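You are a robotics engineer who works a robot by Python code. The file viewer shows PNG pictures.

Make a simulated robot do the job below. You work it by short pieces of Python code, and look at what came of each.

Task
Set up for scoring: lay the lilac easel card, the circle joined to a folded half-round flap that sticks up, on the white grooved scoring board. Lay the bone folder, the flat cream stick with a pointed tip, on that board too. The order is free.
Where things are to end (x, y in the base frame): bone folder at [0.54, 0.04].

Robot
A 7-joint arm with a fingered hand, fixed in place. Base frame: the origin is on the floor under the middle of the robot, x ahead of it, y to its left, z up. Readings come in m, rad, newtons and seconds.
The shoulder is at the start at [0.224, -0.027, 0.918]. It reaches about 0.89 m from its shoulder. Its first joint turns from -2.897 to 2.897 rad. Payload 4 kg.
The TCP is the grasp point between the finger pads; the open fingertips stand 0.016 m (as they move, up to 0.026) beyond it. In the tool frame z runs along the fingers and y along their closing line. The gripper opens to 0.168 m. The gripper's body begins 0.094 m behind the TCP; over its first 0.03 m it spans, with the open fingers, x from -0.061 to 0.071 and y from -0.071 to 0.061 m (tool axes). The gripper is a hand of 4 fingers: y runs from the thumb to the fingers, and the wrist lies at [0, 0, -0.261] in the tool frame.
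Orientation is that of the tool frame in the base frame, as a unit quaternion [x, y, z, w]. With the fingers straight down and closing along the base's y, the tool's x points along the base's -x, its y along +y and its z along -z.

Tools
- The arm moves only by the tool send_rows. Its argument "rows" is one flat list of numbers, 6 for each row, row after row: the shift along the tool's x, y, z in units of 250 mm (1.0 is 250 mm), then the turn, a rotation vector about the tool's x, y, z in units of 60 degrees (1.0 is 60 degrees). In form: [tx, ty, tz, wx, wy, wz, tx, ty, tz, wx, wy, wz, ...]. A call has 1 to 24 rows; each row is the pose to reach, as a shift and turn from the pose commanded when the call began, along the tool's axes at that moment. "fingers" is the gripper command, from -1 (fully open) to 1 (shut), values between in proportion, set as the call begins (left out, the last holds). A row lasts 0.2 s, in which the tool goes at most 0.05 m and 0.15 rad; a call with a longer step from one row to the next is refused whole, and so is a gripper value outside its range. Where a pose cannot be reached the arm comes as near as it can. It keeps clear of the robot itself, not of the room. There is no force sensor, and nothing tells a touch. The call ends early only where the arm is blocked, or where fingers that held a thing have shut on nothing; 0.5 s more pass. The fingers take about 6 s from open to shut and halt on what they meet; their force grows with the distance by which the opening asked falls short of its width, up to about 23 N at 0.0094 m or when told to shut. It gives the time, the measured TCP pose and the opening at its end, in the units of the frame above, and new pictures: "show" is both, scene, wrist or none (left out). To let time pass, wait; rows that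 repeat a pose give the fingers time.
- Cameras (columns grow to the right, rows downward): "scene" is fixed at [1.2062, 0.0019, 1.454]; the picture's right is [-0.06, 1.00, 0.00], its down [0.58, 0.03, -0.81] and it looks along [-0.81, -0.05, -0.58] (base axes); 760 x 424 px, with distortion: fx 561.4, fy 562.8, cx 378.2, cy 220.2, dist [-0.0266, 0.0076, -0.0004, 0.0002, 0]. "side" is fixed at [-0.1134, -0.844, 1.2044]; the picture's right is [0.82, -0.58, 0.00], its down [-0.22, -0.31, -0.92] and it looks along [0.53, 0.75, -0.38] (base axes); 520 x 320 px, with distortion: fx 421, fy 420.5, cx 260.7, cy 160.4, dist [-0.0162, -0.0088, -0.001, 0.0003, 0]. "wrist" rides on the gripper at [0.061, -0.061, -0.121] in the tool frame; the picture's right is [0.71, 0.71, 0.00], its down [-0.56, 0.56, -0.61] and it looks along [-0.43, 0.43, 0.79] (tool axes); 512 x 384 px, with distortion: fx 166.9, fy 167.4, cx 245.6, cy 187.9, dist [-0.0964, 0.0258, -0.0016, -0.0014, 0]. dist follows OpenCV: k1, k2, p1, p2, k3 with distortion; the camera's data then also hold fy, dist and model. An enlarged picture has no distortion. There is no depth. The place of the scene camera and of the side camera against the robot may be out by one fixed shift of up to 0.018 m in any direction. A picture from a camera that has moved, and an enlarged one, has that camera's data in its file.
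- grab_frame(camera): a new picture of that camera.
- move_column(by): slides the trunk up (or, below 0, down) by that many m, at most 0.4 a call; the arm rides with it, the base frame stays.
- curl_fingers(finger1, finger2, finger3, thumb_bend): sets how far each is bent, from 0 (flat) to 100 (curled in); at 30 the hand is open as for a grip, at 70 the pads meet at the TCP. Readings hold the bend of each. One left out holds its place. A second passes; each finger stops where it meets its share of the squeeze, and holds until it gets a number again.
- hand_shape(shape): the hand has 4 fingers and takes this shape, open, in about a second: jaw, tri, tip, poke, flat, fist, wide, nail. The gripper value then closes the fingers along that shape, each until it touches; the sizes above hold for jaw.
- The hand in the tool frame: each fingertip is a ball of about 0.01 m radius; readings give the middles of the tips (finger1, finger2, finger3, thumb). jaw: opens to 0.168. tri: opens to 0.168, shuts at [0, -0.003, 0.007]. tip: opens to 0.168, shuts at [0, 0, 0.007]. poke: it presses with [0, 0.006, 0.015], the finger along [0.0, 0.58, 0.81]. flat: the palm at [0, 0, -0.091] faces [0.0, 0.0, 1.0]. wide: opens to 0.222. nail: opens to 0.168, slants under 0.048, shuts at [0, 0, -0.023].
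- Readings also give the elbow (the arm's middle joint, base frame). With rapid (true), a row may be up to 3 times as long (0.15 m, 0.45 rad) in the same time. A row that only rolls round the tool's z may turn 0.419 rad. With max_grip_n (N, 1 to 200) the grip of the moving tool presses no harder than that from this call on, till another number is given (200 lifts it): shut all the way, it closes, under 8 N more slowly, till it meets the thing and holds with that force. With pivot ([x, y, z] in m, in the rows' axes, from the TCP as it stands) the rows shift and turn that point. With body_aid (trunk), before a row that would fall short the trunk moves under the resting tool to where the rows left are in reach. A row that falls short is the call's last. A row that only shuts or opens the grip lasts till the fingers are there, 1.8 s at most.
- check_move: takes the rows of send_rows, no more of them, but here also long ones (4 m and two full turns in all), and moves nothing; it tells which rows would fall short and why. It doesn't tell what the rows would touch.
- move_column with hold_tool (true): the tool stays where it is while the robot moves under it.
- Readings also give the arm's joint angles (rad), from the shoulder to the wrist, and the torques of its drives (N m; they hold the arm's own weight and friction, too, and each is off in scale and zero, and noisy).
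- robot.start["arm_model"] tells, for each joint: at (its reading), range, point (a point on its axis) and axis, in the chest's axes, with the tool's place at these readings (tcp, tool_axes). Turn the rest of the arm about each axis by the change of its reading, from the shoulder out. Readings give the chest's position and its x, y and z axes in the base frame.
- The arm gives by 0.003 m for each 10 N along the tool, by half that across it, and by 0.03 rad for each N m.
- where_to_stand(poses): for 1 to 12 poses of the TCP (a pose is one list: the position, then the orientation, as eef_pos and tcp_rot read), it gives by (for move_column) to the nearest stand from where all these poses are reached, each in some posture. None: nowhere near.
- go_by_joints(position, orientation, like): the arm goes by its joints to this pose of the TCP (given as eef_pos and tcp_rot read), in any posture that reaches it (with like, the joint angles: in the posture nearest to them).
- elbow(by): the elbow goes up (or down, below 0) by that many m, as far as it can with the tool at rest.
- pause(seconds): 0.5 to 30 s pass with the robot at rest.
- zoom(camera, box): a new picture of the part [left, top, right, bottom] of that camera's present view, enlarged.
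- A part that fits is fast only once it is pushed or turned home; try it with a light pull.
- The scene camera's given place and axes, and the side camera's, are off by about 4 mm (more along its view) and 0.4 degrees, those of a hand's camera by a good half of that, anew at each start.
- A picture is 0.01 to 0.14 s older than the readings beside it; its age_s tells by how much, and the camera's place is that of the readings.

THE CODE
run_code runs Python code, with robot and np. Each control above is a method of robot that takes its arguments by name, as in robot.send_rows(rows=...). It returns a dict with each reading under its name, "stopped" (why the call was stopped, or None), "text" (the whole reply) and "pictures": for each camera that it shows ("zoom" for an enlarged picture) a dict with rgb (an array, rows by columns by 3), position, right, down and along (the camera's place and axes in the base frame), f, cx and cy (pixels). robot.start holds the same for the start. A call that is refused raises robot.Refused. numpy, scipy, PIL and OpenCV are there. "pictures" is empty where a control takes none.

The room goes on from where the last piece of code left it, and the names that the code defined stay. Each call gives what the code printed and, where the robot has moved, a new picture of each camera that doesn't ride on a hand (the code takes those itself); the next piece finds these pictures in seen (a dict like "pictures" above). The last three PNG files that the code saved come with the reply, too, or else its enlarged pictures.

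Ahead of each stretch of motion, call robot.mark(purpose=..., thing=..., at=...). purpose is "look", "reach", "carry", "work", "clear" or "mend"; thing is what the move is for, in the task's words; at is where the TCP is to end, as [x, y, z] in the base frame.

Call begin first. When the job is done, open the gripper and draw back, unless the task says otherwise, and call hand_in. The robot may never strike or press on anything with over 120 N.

Request:
begin()

```text
The code runs in /workdir/runs/start0.
time: 0.0
eef_pos: [0.4095, 0.2046, 1.0209]
tcp_rot: [0.001, 1.0, -0.001, 0.0]
finger_gap: 0.1681
shape: jaw
bend: [30.0, 30.0, 30.0, 30.0]
fingertips: [[0.0931, 0.0001, 0.0066], [0.0001, 0.0936, 0.0072], [-0.0927, 0.0003, 0.0072], [0.0, -0.0932, 0.0069]]
joint angles: [0.162, -1.058, -0.106, 1.738, -0.009, 1.51, -0.668]
joint torques: [0.12, 0.32, -10.58, -5.59, 0.02, -0.01, -0.04]
elbow: [0.2295, -0.0213, 1.2631]
trunk travel left (down, up): [-0.482, 0.108]
chest position: [0.0002, 0.0003, 0.9979]
chest axes: [[1.0, 0.0002, 0.0], [-0.0002, 1.0, -0.0001], [0.0, 0.0001, 1.0]]
at 0 s; pictures: scene, side
```

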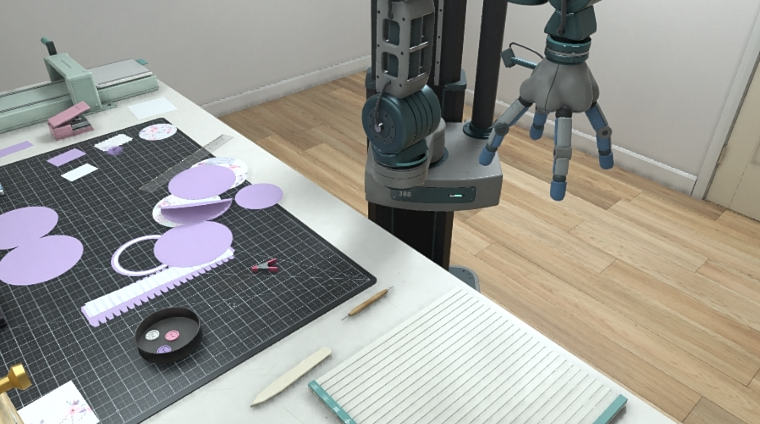

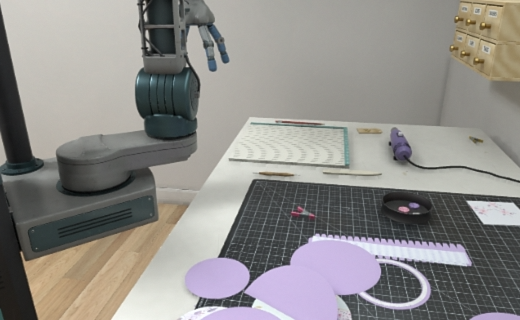

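```python
print(robot.start.keys())
print(robot.start['arm_model'])
for k,v in robot.start['pictures'].items():
    print(k,{a:b for a,b in v.items() if a!='rgb'})
z1=robot.zoom(camera='scene',box=[130,140,300,290])
z2=robot.zoom(camera='side',box=[160,210,400,320])
z3=robot.zoom(camera='scene',box=[230,320,370,424])
for z in (z1,z2,z3):
    print({a:b for a,b in z['pictures']['zoom'].items() if a!='rgb'}, z['pictures']['zoom']['rgb'].shape)
```

```text
dict_keys(['stopped', 'text', 'time', 'eef_pos', 'tcp_rot', 'finger_gap', 'shape', 'bend', 'fingertips', 'joint angles', 'joint torques', 'elbow', 'trunk travel left (down, up)', 'chest position', 'chest axes', 'pictures', 'arm_model'])
{'at': [0.16214, -1.0568, -0.10612, 1.73765, -0.0082, 1.51006, -0.66811], 'range': [[-2.86234, 2.86234], [-2.35619, 2.35619], [-1.46608, 2.05949], [0.03491, 2.56563], [-1.46608, 1.46608], [-2.00713, 2.00713], [-3.00197, 3.00197]], 'point': [[0.06, -0.0001, -0.1597], [0.2238, -0.0269, -0.0797], [0.2238, -0.0269, 0.0001], [0.2288, -0.0207, 0.2647], [0.3623, 0.1457, 0.2877], [0.4086, 0.2044, 0.2832], [0.4085, 0.2044, 0.2132]], 'axis': [[0.0, 0.0001, -1.0], [0.0, 0.0001, -1.0], [-0.78, 0.6258, 0.0], [-0.78, 0.6258, 0.0], [-0.038, -0.0473, -0.9982], [-0.7851, 0.6194, 0.0005], [-0.0004, 0.0003, -1.0]], 'slides': [False, False, False, False, False, False, False], 'tcp': [0.4085, 0.2045, 0.0224], 'tool_axes': [[-1.0, -0.0002, 0.0004], [-0.0002, 1.0, 0.0003], [-0.0004, 0.0003, -1.0]]}
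scene {'position': array([1.2062, 0.0019, 1.454 ]), 'right': array([-0.0591,  0.9983,  0.    ]), 'down': array([ 0.5804,  0.0344, -0.8136]), 'along': array([-0.8122, -0.0481, -0.5814]), 'f': 561.4, 'cx': 378.2, 'cy': 220.2, 'fy': 562.8, 'dist': array([-0.0266,  0.0076, -0.0004,  0.0002,  0.    ]), 'model': 'radial', 'age_s': 0.064}
wrist {'position': array([0.3473, 0.1444, 1.1417]), 'right': array([-0.7073,  0.7069,  0.0016]), 'down': array([0.5587, 0.5576, 0.6139]), 'along': array([ 0.4331,  0.4352, -0.7894]), 'f': 166.9, 'cx': 245.6, 'cy': 187.9, 'fy': 167.4, 'dist': array([-0.0964,  0.0258, -0.0016, -0.0014,  0.    ]), 'model': 'radial', 'age_s': 0.041}
side {'position': array([-0.1134, -0.844 ,  1.2044]), 'right': array([ 0.8163, -0.5776,  0.    ]), 'down': array([-0.2216, -0.3132, -0.9235]), 'along': array([ 0.5334,  0.7538, -0.3837]), 'f': 421.0, 'cx': 260.7, 'cy': 160.4, 'fy': 420.5, 'dist': array([-0.0162, -0.0088, -0.001 ,  0.0003,  0.    ]), 'model': 'radial', 'age_s': 0.072}
{'position': array([1.2062, 0.0019, 1.454 ]), 'right': array([-0.0591,  0.9983,  0.    ]), 'down': array([ 0.5804,  0.0344, -0.8136]), 'along': array([-0.8122, -0.0481, -0.5814]), 'f': 1572.6, 'cx': 839.1, 'cy': 225.0, 'age_s': 0.064} (422, 760, 3)
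{'position': array([-0.1134, -0.844 ,  1.2044]), 'right': array([ 0.8163, -0.5776,  0.    ]), 'down': array([-0.2216, -0.3132, -0.9235]), 'along': array([ 0.5334,  0.7538, -0.3837]), 'f': 907.7, 'cx': 218.0, 'cy': -32.6, 'age_s': 0.072} (321, 520, 3)
{'position': array([1.2062, 0.0019, 1.454 ]), 'right': array([-0.0591,  0.9983,  0.    ]), 'down': array([ 0.5804,  0.0344, -0.8136]), 'along': array([-0.8122, -0.0481, -0.5814]), 'f': 2257.6, 'cx': 696.1, 'cy': -400.8, 'age_s': 0.064} (422, 760, 3)
at 0 s; pictures: 002_zoom.png, 003_zoom.png, 004_zoom.png
```

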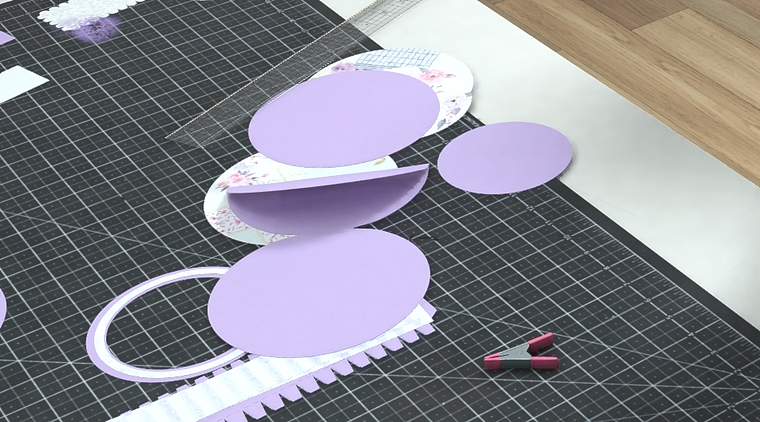

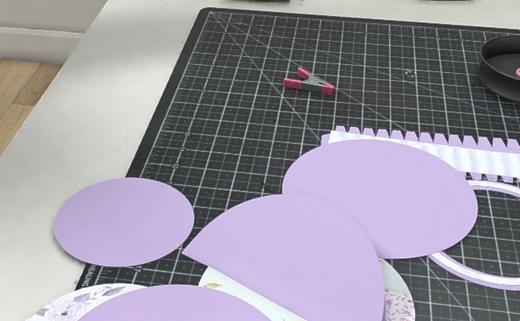

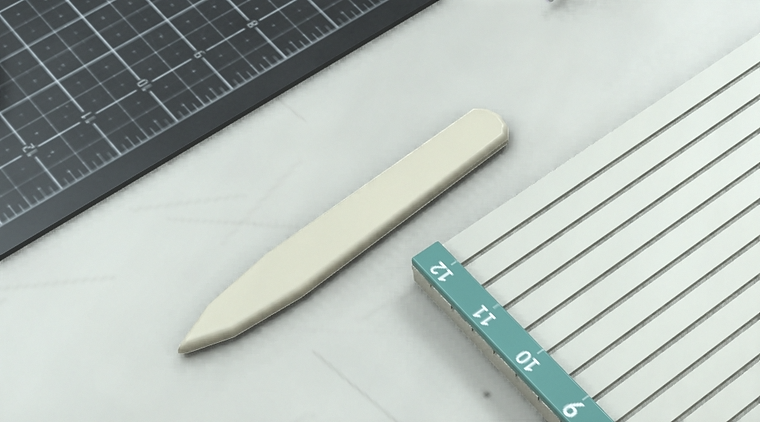

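```python
from PIL import Image
import cv2
def save(p,name,s=1):
    im=Image.fromarray(p['rgb'])
    if s!=1: im=im.resize((int(im.width*s),int(im.height*s)),Image.LANCZOS)
    im.save(name)
def Z(cam,box,name=None,s=1):
    p=robot.zoom(camera=cam,box=box)['pictures']['zoom']
    if name: save(p,name,s)
    return p
A=Z('scene',[140,185,250,275],'a.png',2)
B=Z('side',[225,230,385,320],'b.png',3)
save(robot.start['pictures']['wrist'],'c.png',2)
for p in (A,B): print(p['f'],p['cx'],p['cy'],p['rgb'].shape)
```

```text
2623.0 1239.2 164.4 (422, 760, 3)
1362.4 115.9 -209.7 (321, 520, 3)
at 0 s; pictures: a.png, b.png, c.png
```

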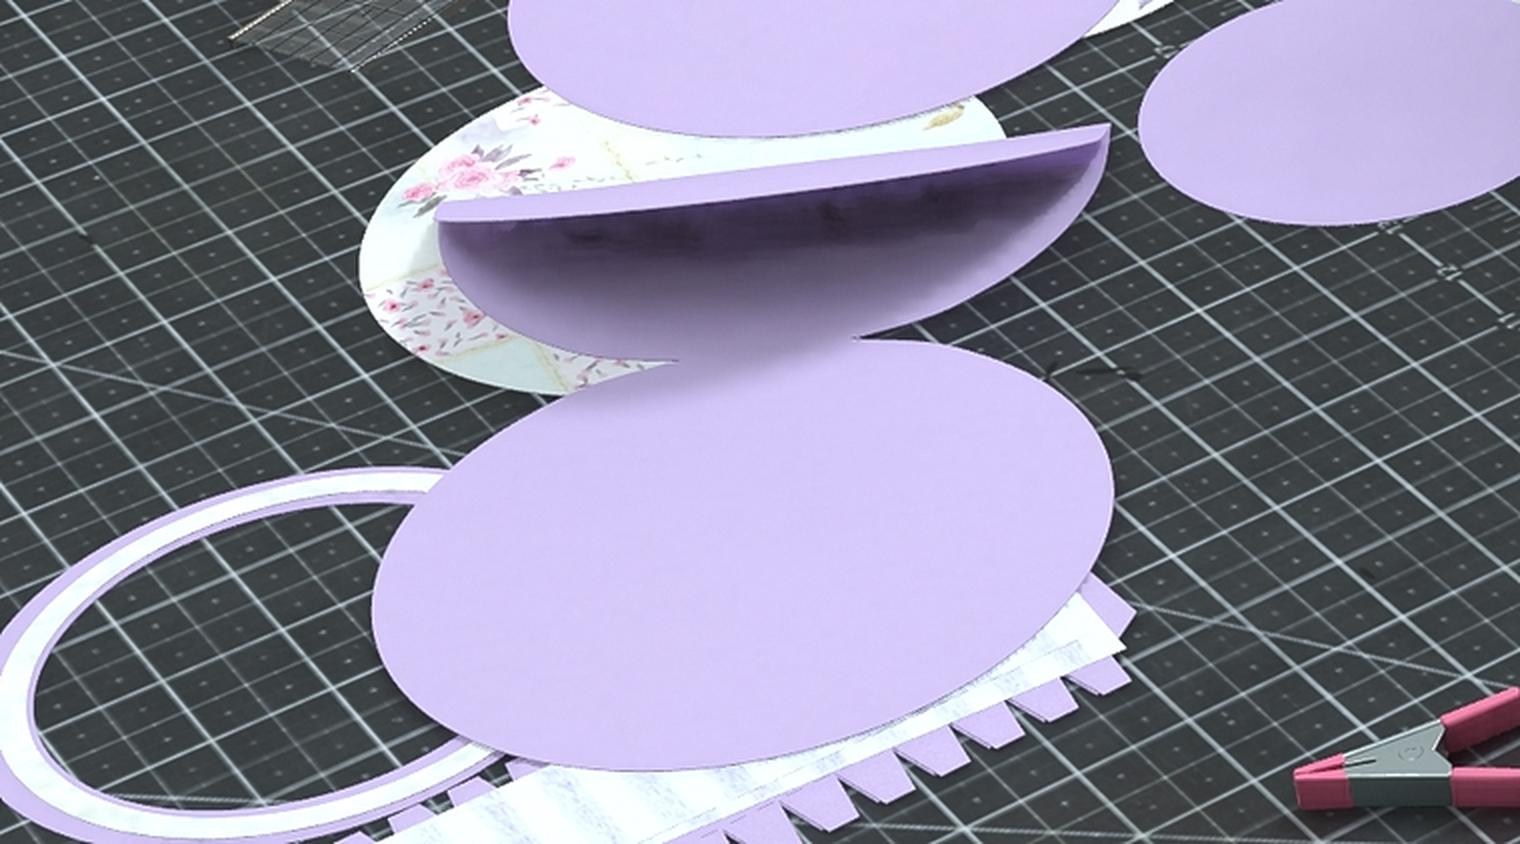

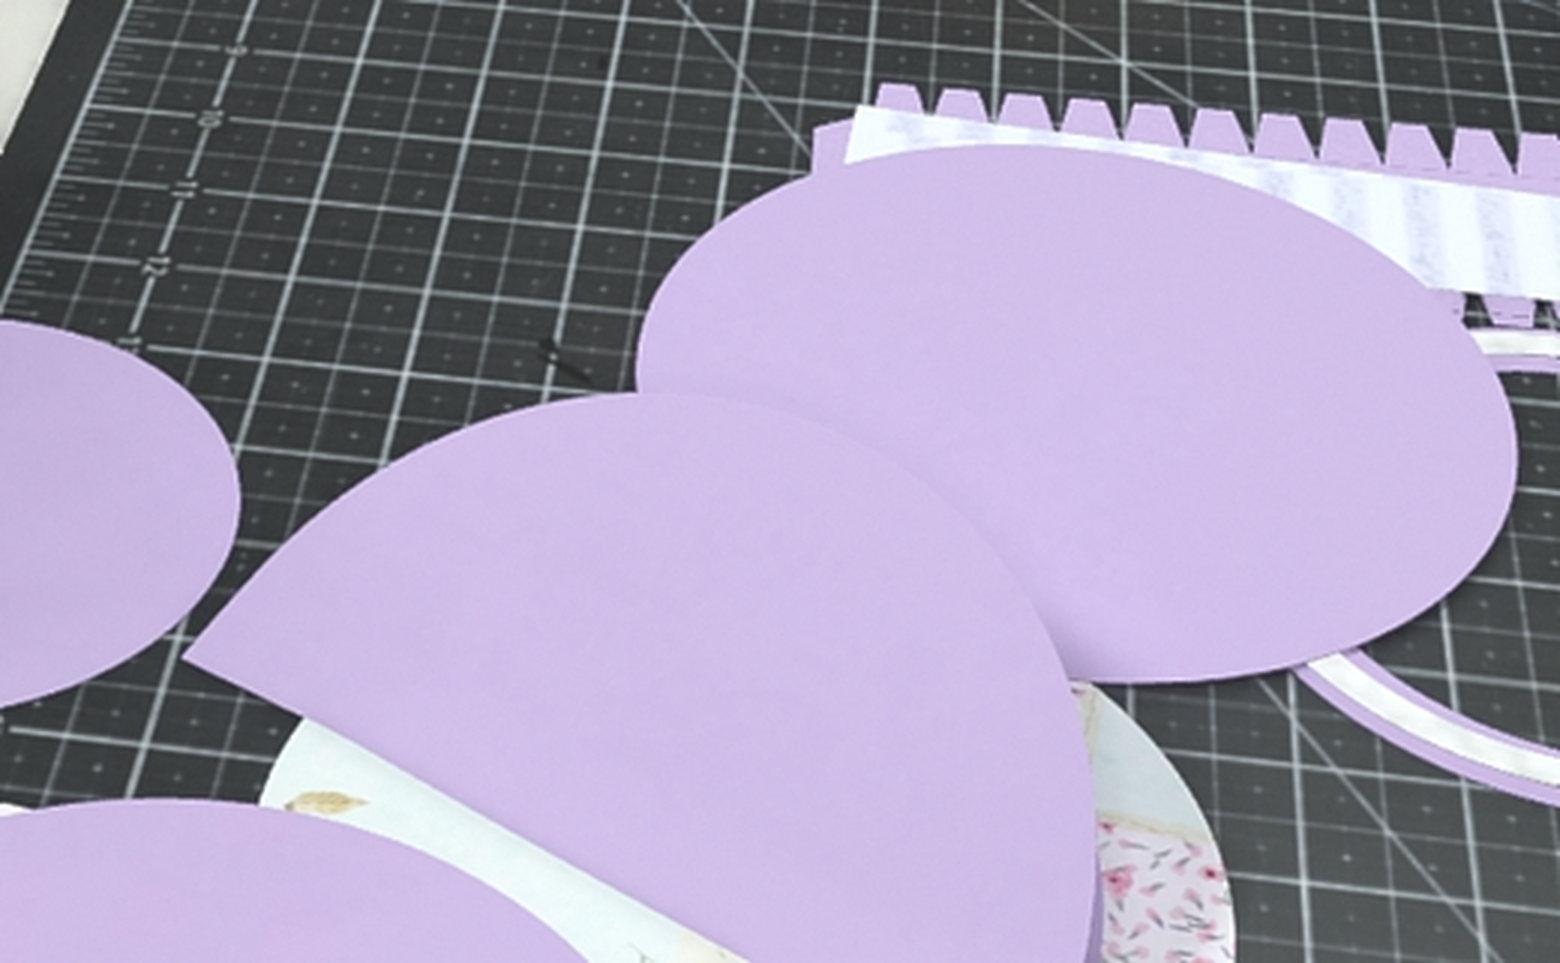

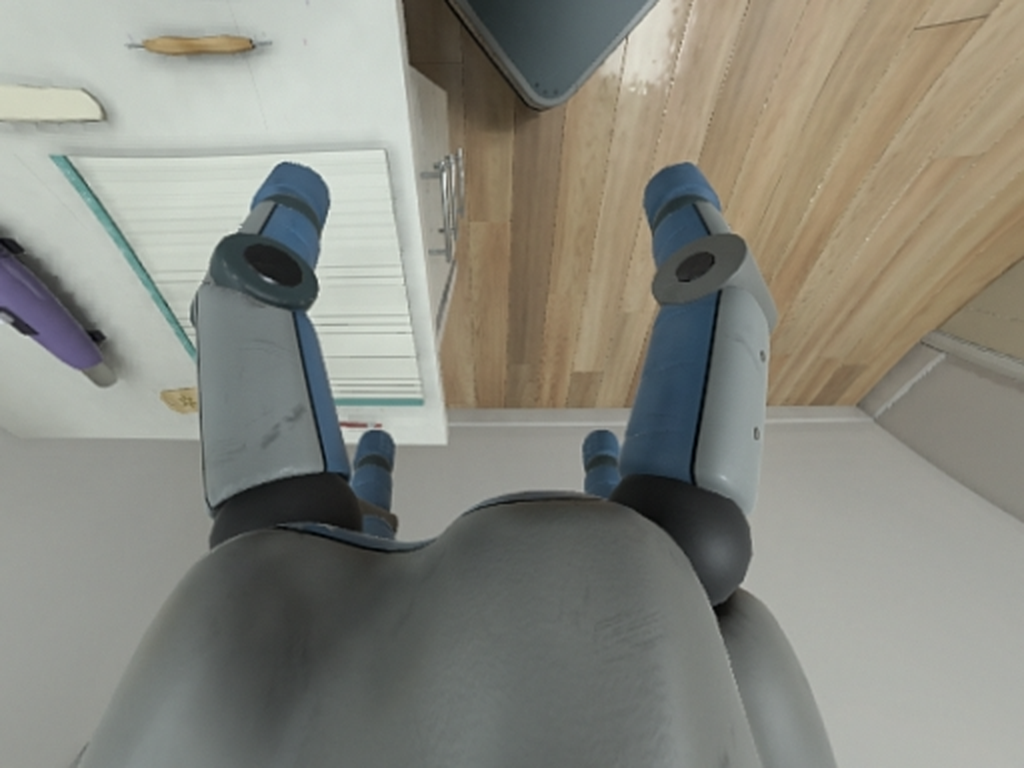

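```python
from scipy.spatial.transform import Rotation as R
from scipy.optimize import least_squares
def cam_R(p): return np.array([p['right'],p['down'],p['along']]).T
def ray(p,uv):
    uv=np.array(uv,float)
    if 'dist' in p:
        K=np.array([[p['f'],0,p['cx']],[0,p['fy'],p['cy']],[0,0,1]])
        xy=cv2.undistortPointsIter(uv.reshape(1,1,2),K,np.array(p['dist']),None,None,(3,100,1e-9)).ravel()
    else: xy=(uv-[p['cx'],p['cy']])/p['f']
    d=cam_R(p)@np.r_[xy,1]; return np.array(p['position']),d/np.linalg.norm(d)
def proj(p,X):
    X=np.atleast_2d(X).astype(float); c=(X-p['position'])@cam_R(p)
    if 'dist' in p:
        K=np.array([[p['f'],0,p['cx']],[0,p['fy'],p['cy']],[0,0,1]])
        return cv2.projectPoints(c,np.zeros(3),np.zeros(3),K,np.array(p['dist']))[0].reshape(-1,2)
    return c[:,:2]/c[:,2:]*p['f']+[p['cx'],p['cy']]
def tri(rs):
    M=np.zeros((3,3));b=np.zeros(3)
    for o,d in rs:
        P=np.eye(3)-np.outer(d,d);M+=P;b+=P@o
    X=np.linalg.solve(M,b)
    return X,[np.linalg.norm(np.cross(X-o,d)) for o,d in rs]
def onz(p,uv,z):
    o,d=ray(p,uv); return o+d*(z-o[2])/d[2]
np.set_printoptions(precision=4,suppress=True)
print('fold corner',tri([ray(A,(1110/2,124/2)),ray(B,(183/3,656/3))]))
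print('strip corner',tri([ray(A,(1126/2,648/2)),ray(B,(857/3,105/3))]))
print('mat mark',tri([ray(A,(1050/2,372/2)),ray(B,(548/3,350/3))]))
H1=Z('scene',[460,90,640,210],'a.png',2)
H2=Z('side',[170,0,270,80],'b.png',3)
S2=Z('side',[220,110,400,190],'c.png',3)
```

```text
fold corner (array([ 0.1712, -0.3918,  0.7579]), [np.float64(0.0024493710202965415), np.float64(0.0024493710202967258)])
strip corner (array([ 0.3689, -0.334 ,  0.7587]), [np.float64(0.0023685093976921205), np.float64(0.002368509397692234)])
mat mark (array([ 0.2692, -0.3722,  0.761 ]), [np.float64(0.00445591437830645), np.float64(0.004455914378306558)])
at 0 s; pictures: a.png, b.png, c.png
```

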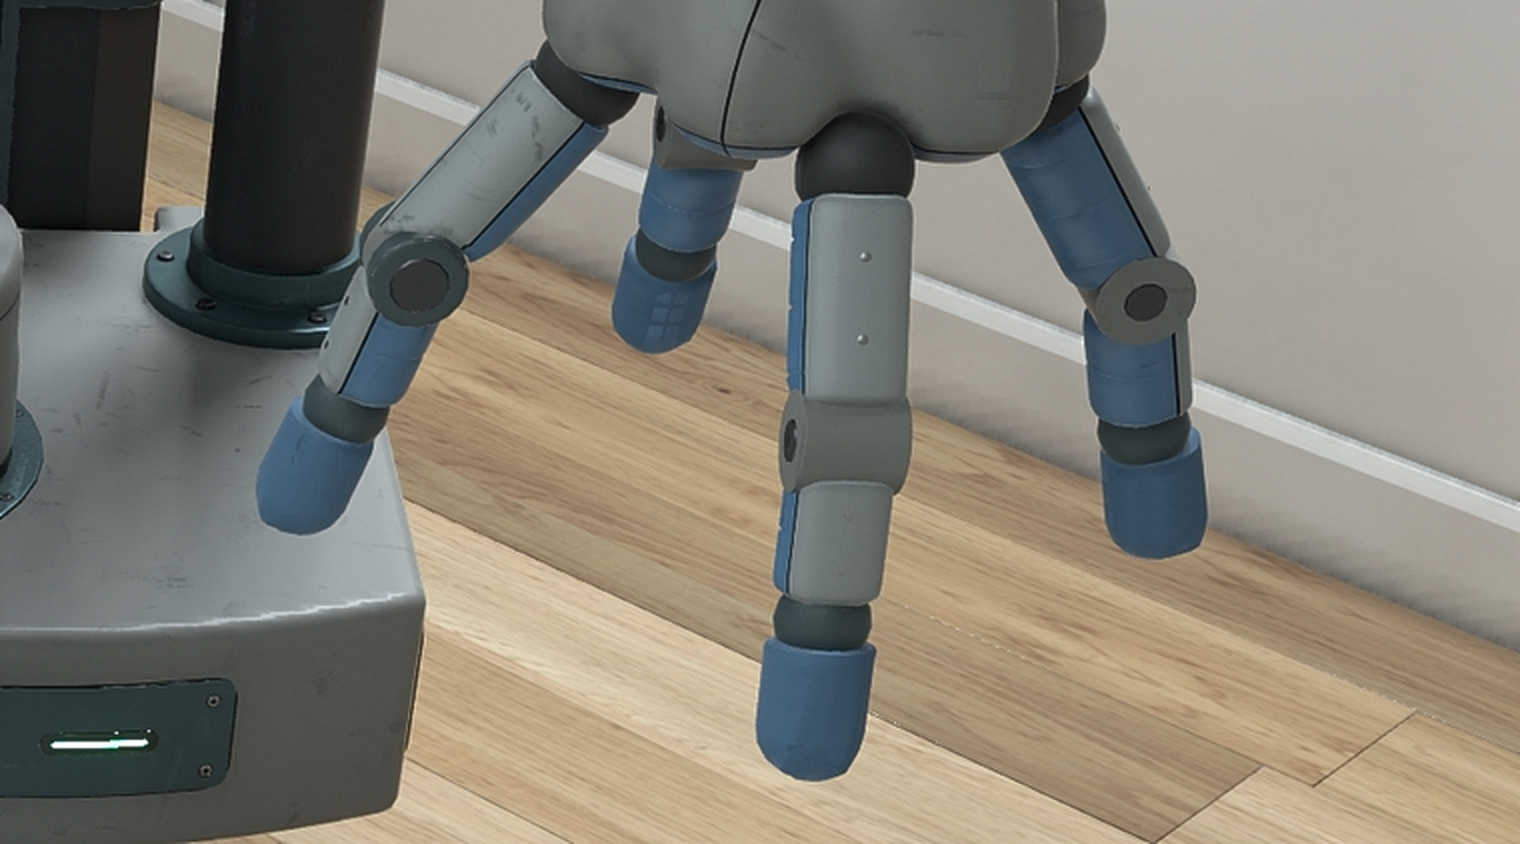

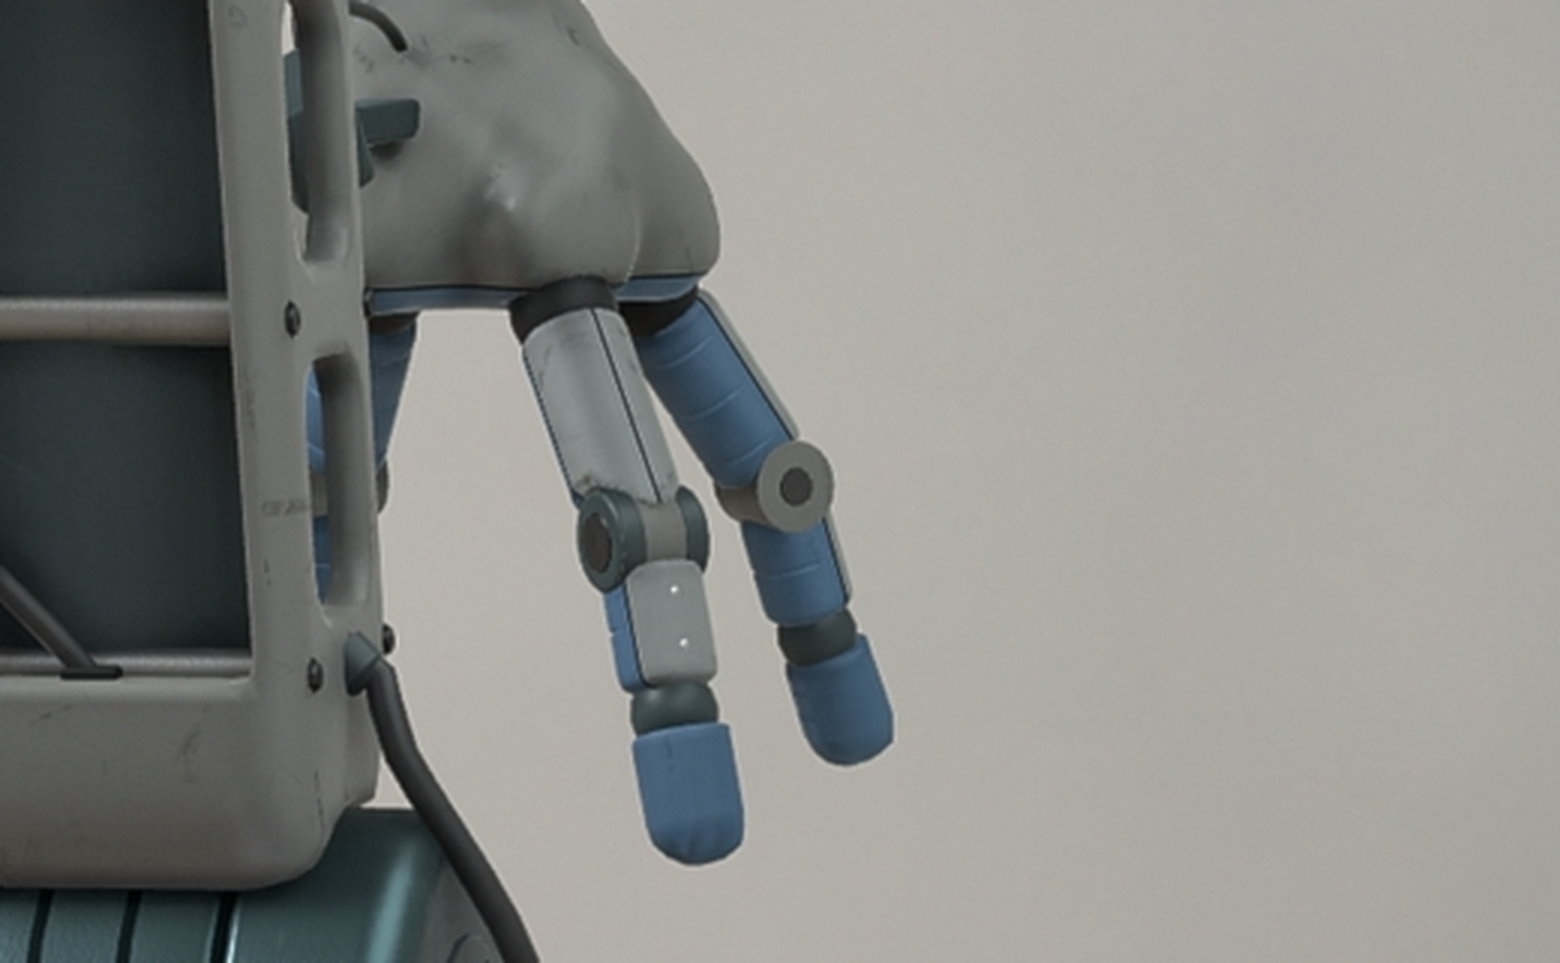

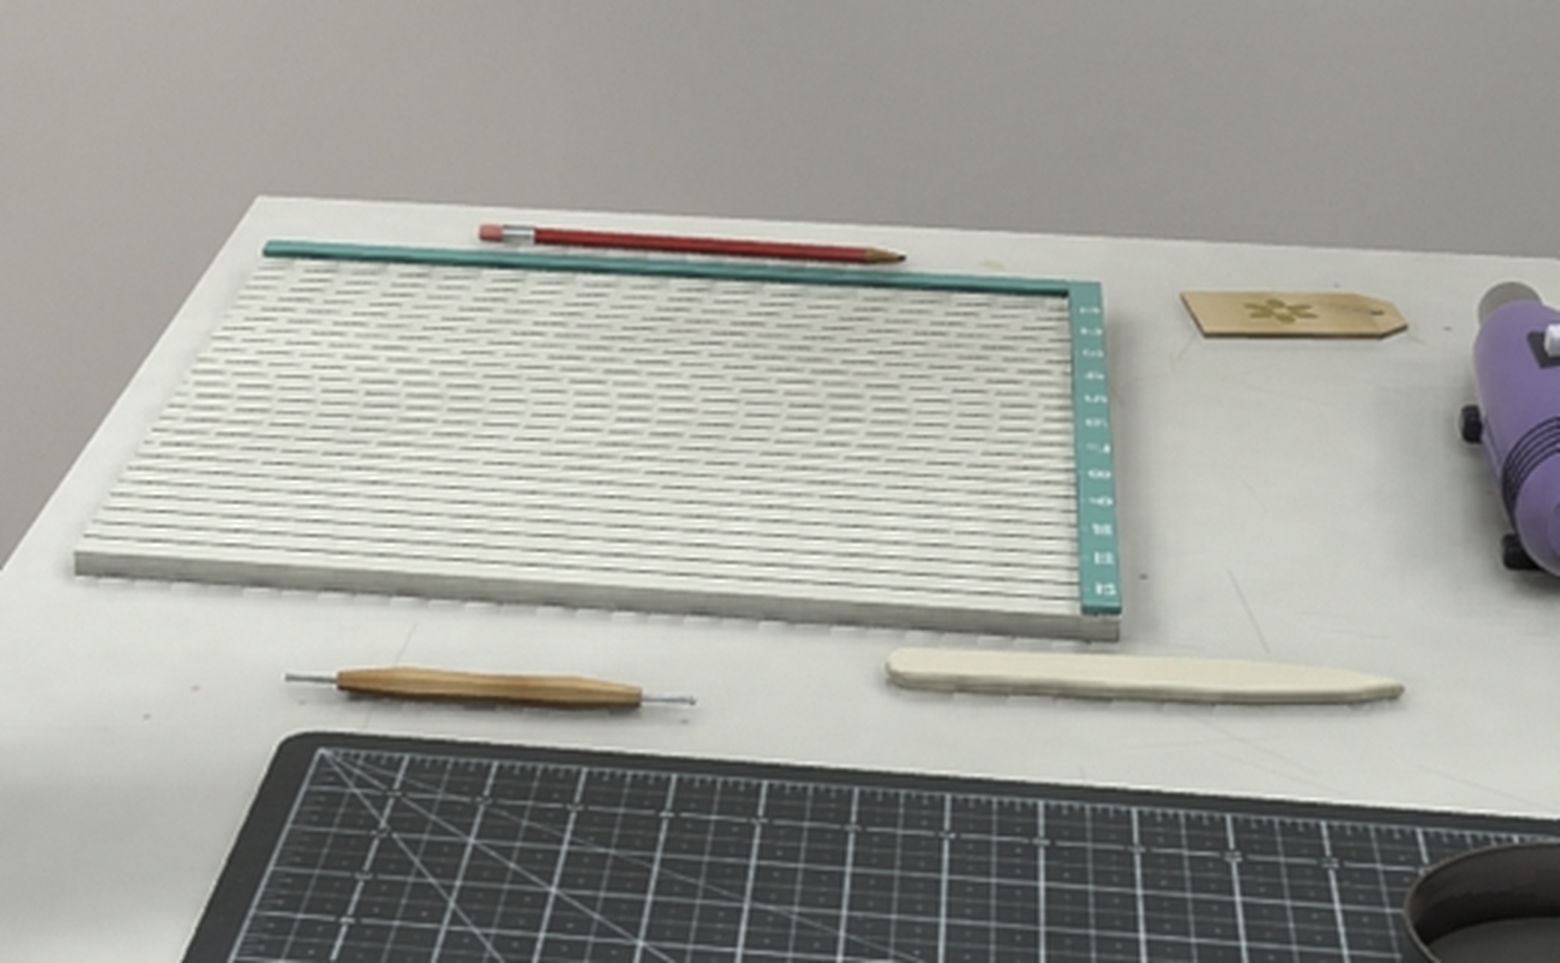

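```python
st=robot.start
def pose(r): return np.array(r['eef_pos']),R.from_quat(r['tcp_rot'])
p0,R0=pose(st)
tips0=p0+R0.apply(np.array(st['fingertips']))
print(tips0)
print(proj(H1,tips0)*2, 'r',H1['f']*2*0.01/np.linalg.norm(tips0-H1['position'],axis=1))
print(proj(H2,tips0)*3, 'r',H2['f']*3*0.01/np.linalg.norm(tips0-H2['position'],axis=1))
print(proj(st['pictures']['wrist'],tips0)*2)
S1=Z('scene',[320,255,490,340],'a.png',2)
F1=Z('scene',[235,335,365,415],'b.png',2)
W1=Z('wrist',[0,0,220,130],'c.png',3)
```

```text
[[0.3164 0.2049 1.0143]
 [0.4096 0.2982 1.0135]
 [0.5022 0.2047 1.0137]
 [0.4093 0.1114 1.0142]]
[[ 586.8854  298.6371]
 [1067.2542  499.5748]
 [ 723.8761  705.722 ]
 [ 236.067   472.4212]] r [38.7916 41.0513 45.9757 42.8661]
[[ 92.7773 781.6988]
 [301.5861 691.0406]
 [832.5011 705.4299]
 [680.4982 800.7727]] r [43.8614 39.6743 40.9556 45.6003]
[[670.9137 202.342 ]
 [599.6405 446.4007]
 [377.5444 446.2737]
 [301.7291 200.8096]]
at 0 s; pictures: a.png, b.png, c.png
```

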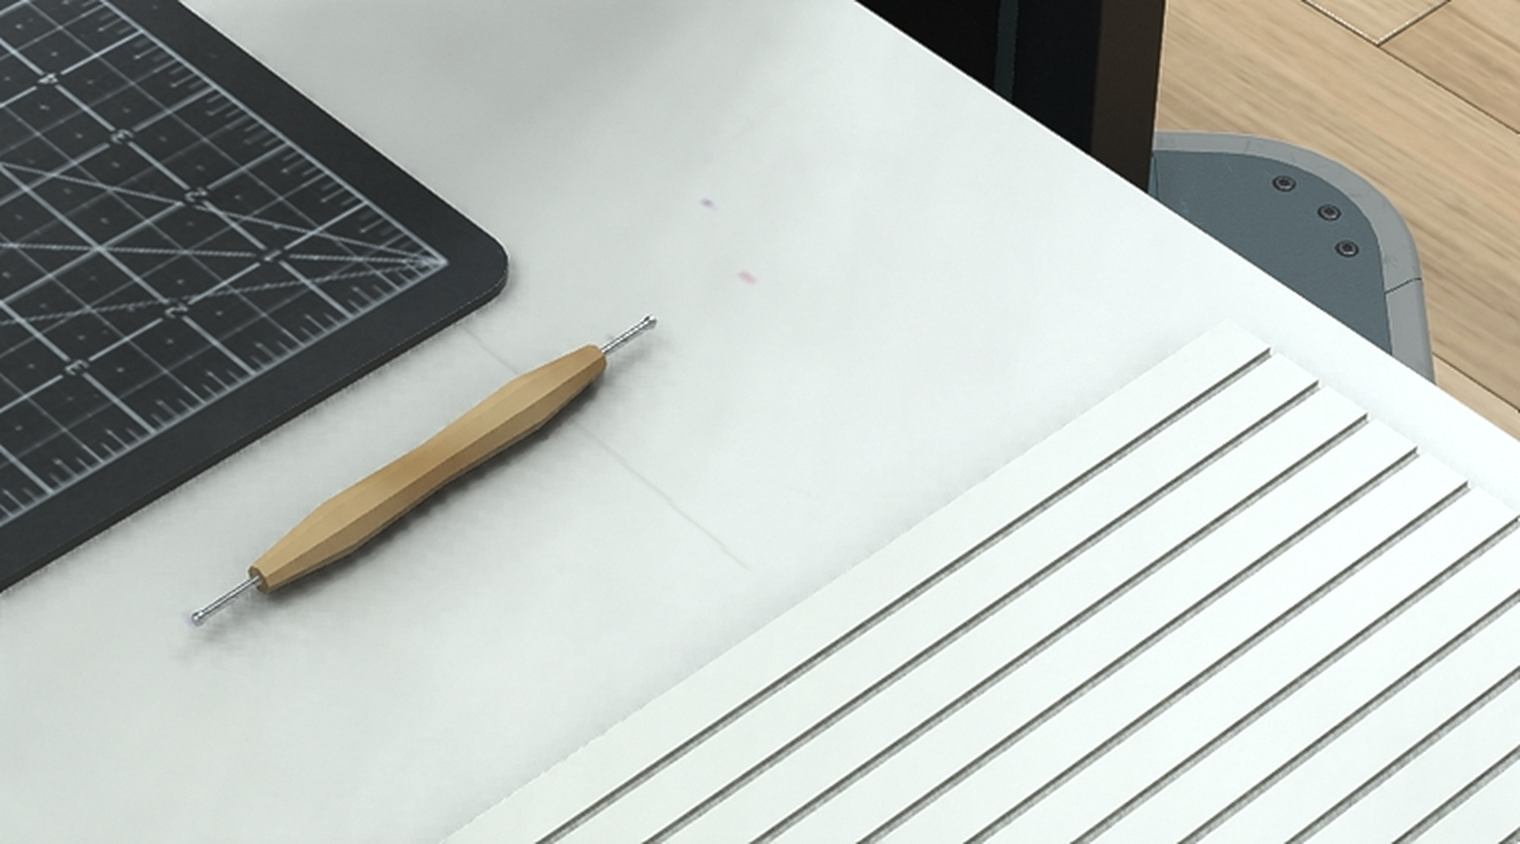

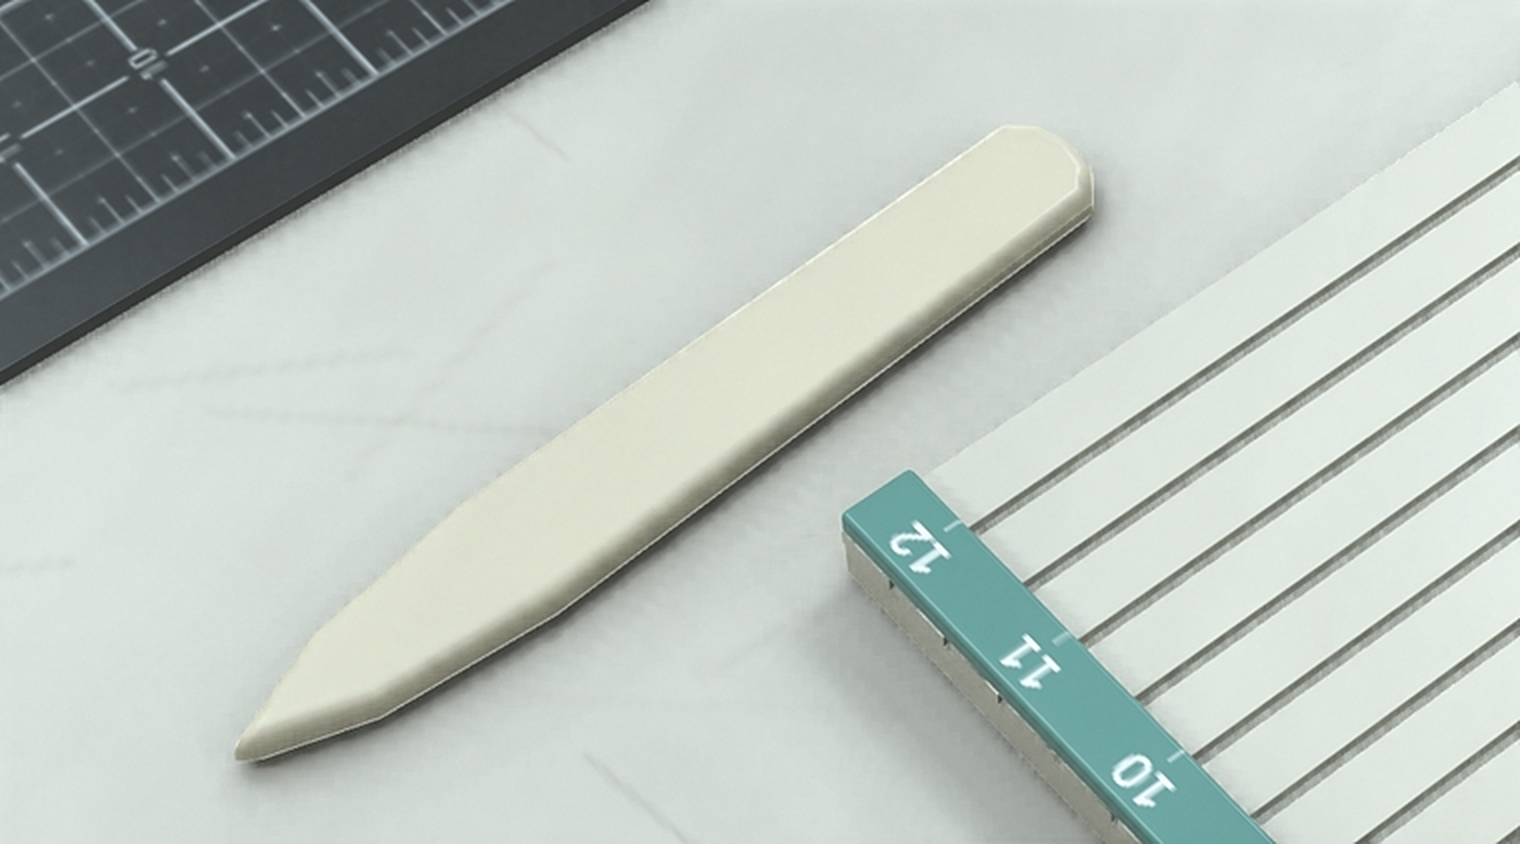

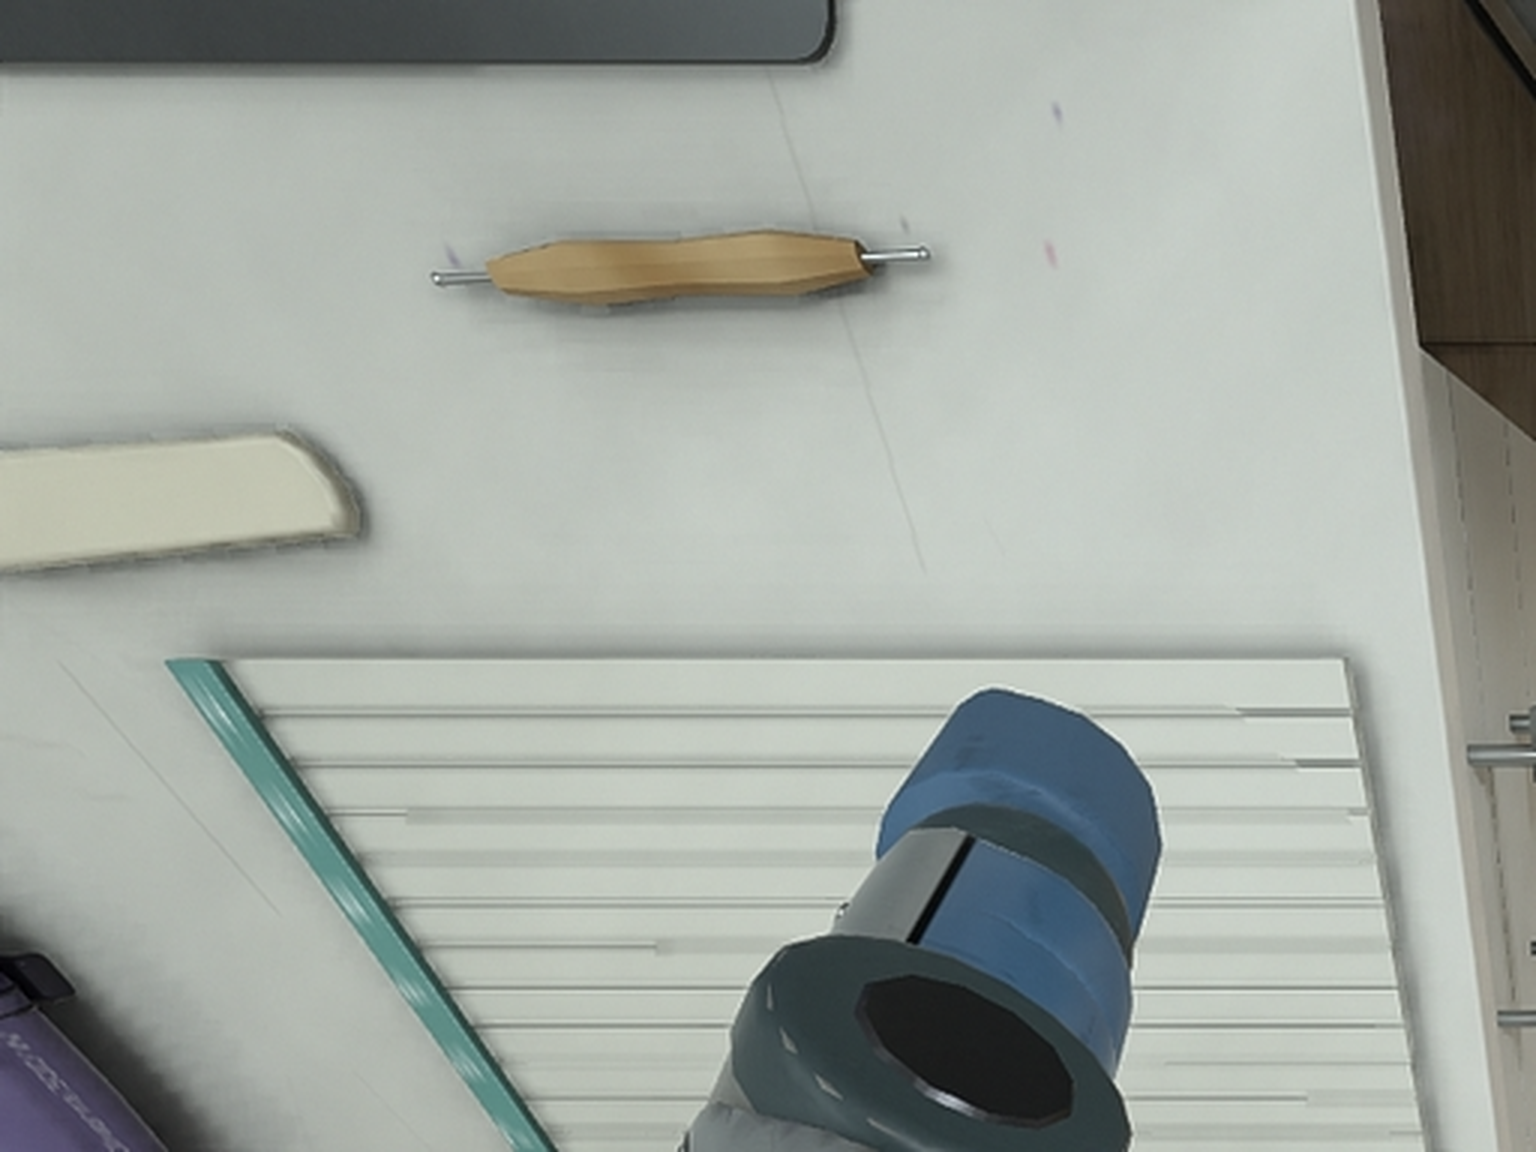

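```python
def px(uv,s): return (np.array(uv,float)+0.5)/s-0.5
# observations: name -> list of (camkey,pic,uv,sigma_rad)
obs={}
def add(n,ck,p,uv,s,sig=None):
    obs.setdefault(n,[]).append((ck,p,px(uv,s),sig or {'scene':0.0004,'side':0.0006}.get(ck,0.0015)))
add('fold','scene',A,(1110,124),2);add('fold','side',B,(183,656),3)
add('strip','scene',A,(1126,648),2);add('strip','side',B,(857,105),3)
add('tab','scene',A,(1136,612),2);add('tab','side',B,(813,128),3)
add('ball1','scene',S1,(650,321),2);add('ball1','side',S2,(289,677),3);add('ball1','wrist',W1,(924,253),3)
add('ball2','scene',S1,(198,618),2);add('ball2','side',S2,(692,700),3);add('ball2','wrist',W1,(437,278),3)
add('T_pink','scene',S1,(746,277),2);add('T_pink','side',S2,(195,688),3);add('T_pink','wrist',W1,(1050,253),3)
add('T_blue','scene',S1,(708,203),2);add('T_blue','side',S2,(147,716),3);add('T_blue','wrist',W1,(1057,112),3)
add('T_scr','scene',S1,(750,570),2,0.001);add('T_scr','wrist',W1,(926,572),3,0.003)
add('M_org','scene',S1,(446,262),2);add('M_org','side',S2,(321,749),3)
add('bc1','scene',S1,(1226,318),2);add('bc1','side',S2,(76,550),3);add('bc1','wrist',W1,(1343,658),3)
add('teal','scene',F1,(842,515),2);add('teal','side',S2,(1122,607),3);add('teal','wrist',W1,(165,660),3)
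tipobs=[('scene',H1,px(uv,2),X) for uv,X in zip([(657,312),(1156,514),(811,731),(304,489)],tips0)]+[('side',H2,px((848,720),3),tips0[2]),('side',H2,px((692,818),3),tips0[3])]
# visual tip centres sit ~2 mm outward
tipobs=[(a,b,c,X+0.002*np.r_[(X-p0)[:2]/0.093,0]) for a,b,c,X in tipobs]
def corr(ck,p,x):
    q=dict(p)
    if ck=='scene': dt=x[0:3]+x[3:6];dr=R.from_rotvec(x[6:9])
    elif ck=='side': dt=x[0:3]+x[9:12];dr=R.from_rotvec(x[12:15])
    else:
        C=cam_R(p); dt=C@x[15:18]; dr=R.from_rotvec(C@x[18:21])
    q['position']=np.array(p['position'])+dt
    for k in('right','down','along'): q[k]=dr.apply(p[k])
    return q
def BA(verbose=True):
    global xc,PT
    names=list(obs)
    X0=np.array([tri([ray(p,uv) for _,p,uv,_ in obs[n]])[0] for n in names])
    loc={n:[(ck,p,cam_R(p).T@ray(p,uv)[1],s) for ck,p,uv,s in obs[n]] for n in names}
    tl=[(ck,p,cam_R(p).T@ray(p,uv)[1],X) for ck,p,uv,X in tipobs]
    def er(ck,p,d,X,x):
        q=corr(ck,p,x); v=X-q['position']; v/=np.linalg.norm(v); return np.cross(v,cam_R(q)@d)
    def f(x):
        r=[x[0:3]/0.010,x[3:6]/0.003,x[6:9]/0.005,x[9:12]/0.003,x[12:15]/0.005,x[15:18]/0.002,x[18:21]/0.004]
        P=x[23:].reshape(-1,3)
        for n,X in zip(names,P):
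            for ck,p,d,s in loc[n]: r.append(er(ck,p,d,X,x)/s)
            if n.startswith('T_'): r.append([(X[2]-x[21])/0.0002])
            if n.startswith('M_'): r.append([(X[2]-x[22])/0.0002])
        for ck,p,d,X in tl: r.append(er(ck,p,d,X,x)/0.0012)
        return np.concatenate(r)
    s=least_squares(f,np.r_[np.zeros(21),0.75,0.752,X0.ravel()],x_scale=0.01)
    xc=s.x; PT=dict(zip(names,xc[23:].reshape(-1,3)))
    sd=np.sqrt(np.diag(np.linalg.pinv(s.jac.T@s.jac)))
    if verbose:
        print('cost',s.cost,len(s.fun)); print(xc[:21].reshape(-1,3)); print('table,mat',xc[21:23],sd[21:23])
        for i,n in enumerate(names): print(n,PT[n],sd[23+3*i:26+3*i],np.array([np.linalg.norm(er(ck,p,d,PT[n],xc))/s_ for ck,p,d,s_ in loc[n]]).round(1))
BA()
G1=Z('scene',[230,215,380,300],'a.png',2)
G2=Z('side',[215,172,375,262],'b.png',3)
```

```text
cost 3.75586116815117 127
[[-0.0077 -0.0142  0.0013]
 [-0.0002 -0.0002 -0.0013]
 [-0.0013 -0.0005  0.0011]
 [-0.0005 -0.0011  0.0015]
 [ 0.003  -0.0004  0.0013]
 [-0.0005  0.0006  0.0003]
 [-0.0017 -0.0022  0.0004]]
table,mat [0.7565 0.7595] [0.0013 0.0014]
fold [ 0.1646 -0.4059  0.7602] [0.0021 0.0019 0.0021] [0.1 0.1]
strip [ 0.3627 -0.3476  0.7614] [0.0021 0.0018 0.0018] [0.1 0.1]
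tab [ 0.3503 -0.3487  0.7611] [0.0021 0.0018 0.0018] [0.2 0.2]
ball1 [ 0.437  -0.033   0.7619] [0.0014 0.0011 0.0013] [0.1 0.2 0.1]
ball2 [ 0.5252 -0.1156  0.7616] [0.0016 0.0013 0.0015] [0.2 0.3 0.2]
T_pink [ 0.4163 -0.0136  0.7565] [0.0013 0.0011 0.0013] [0.2 0.4 0.2]
T_blue [ 0.3935 -0.0223  0.7565] [0.0014 0.0011 0.0013] [0.1 0.1 0.2]
T_scr [ 0.5008 -0.011   0.7565] [0.0016 0.0014 0.0013] [0.2 0.2]
M_org [ 0.4188 -0.076   0.7595] [0.0015 0.0012 0.0014] [0.1 0.2]
bc1 [0.433  0.0839 0.7653] [0.0012 0.001  0.0013] [0.2 0.6 0.3]
teal [ 0.6674 -0.151   0.7687] [0.0018 0.0015 0.0016] [0.2 0.2 0.4]
at 0 s; pictures: a.png, b.png
```

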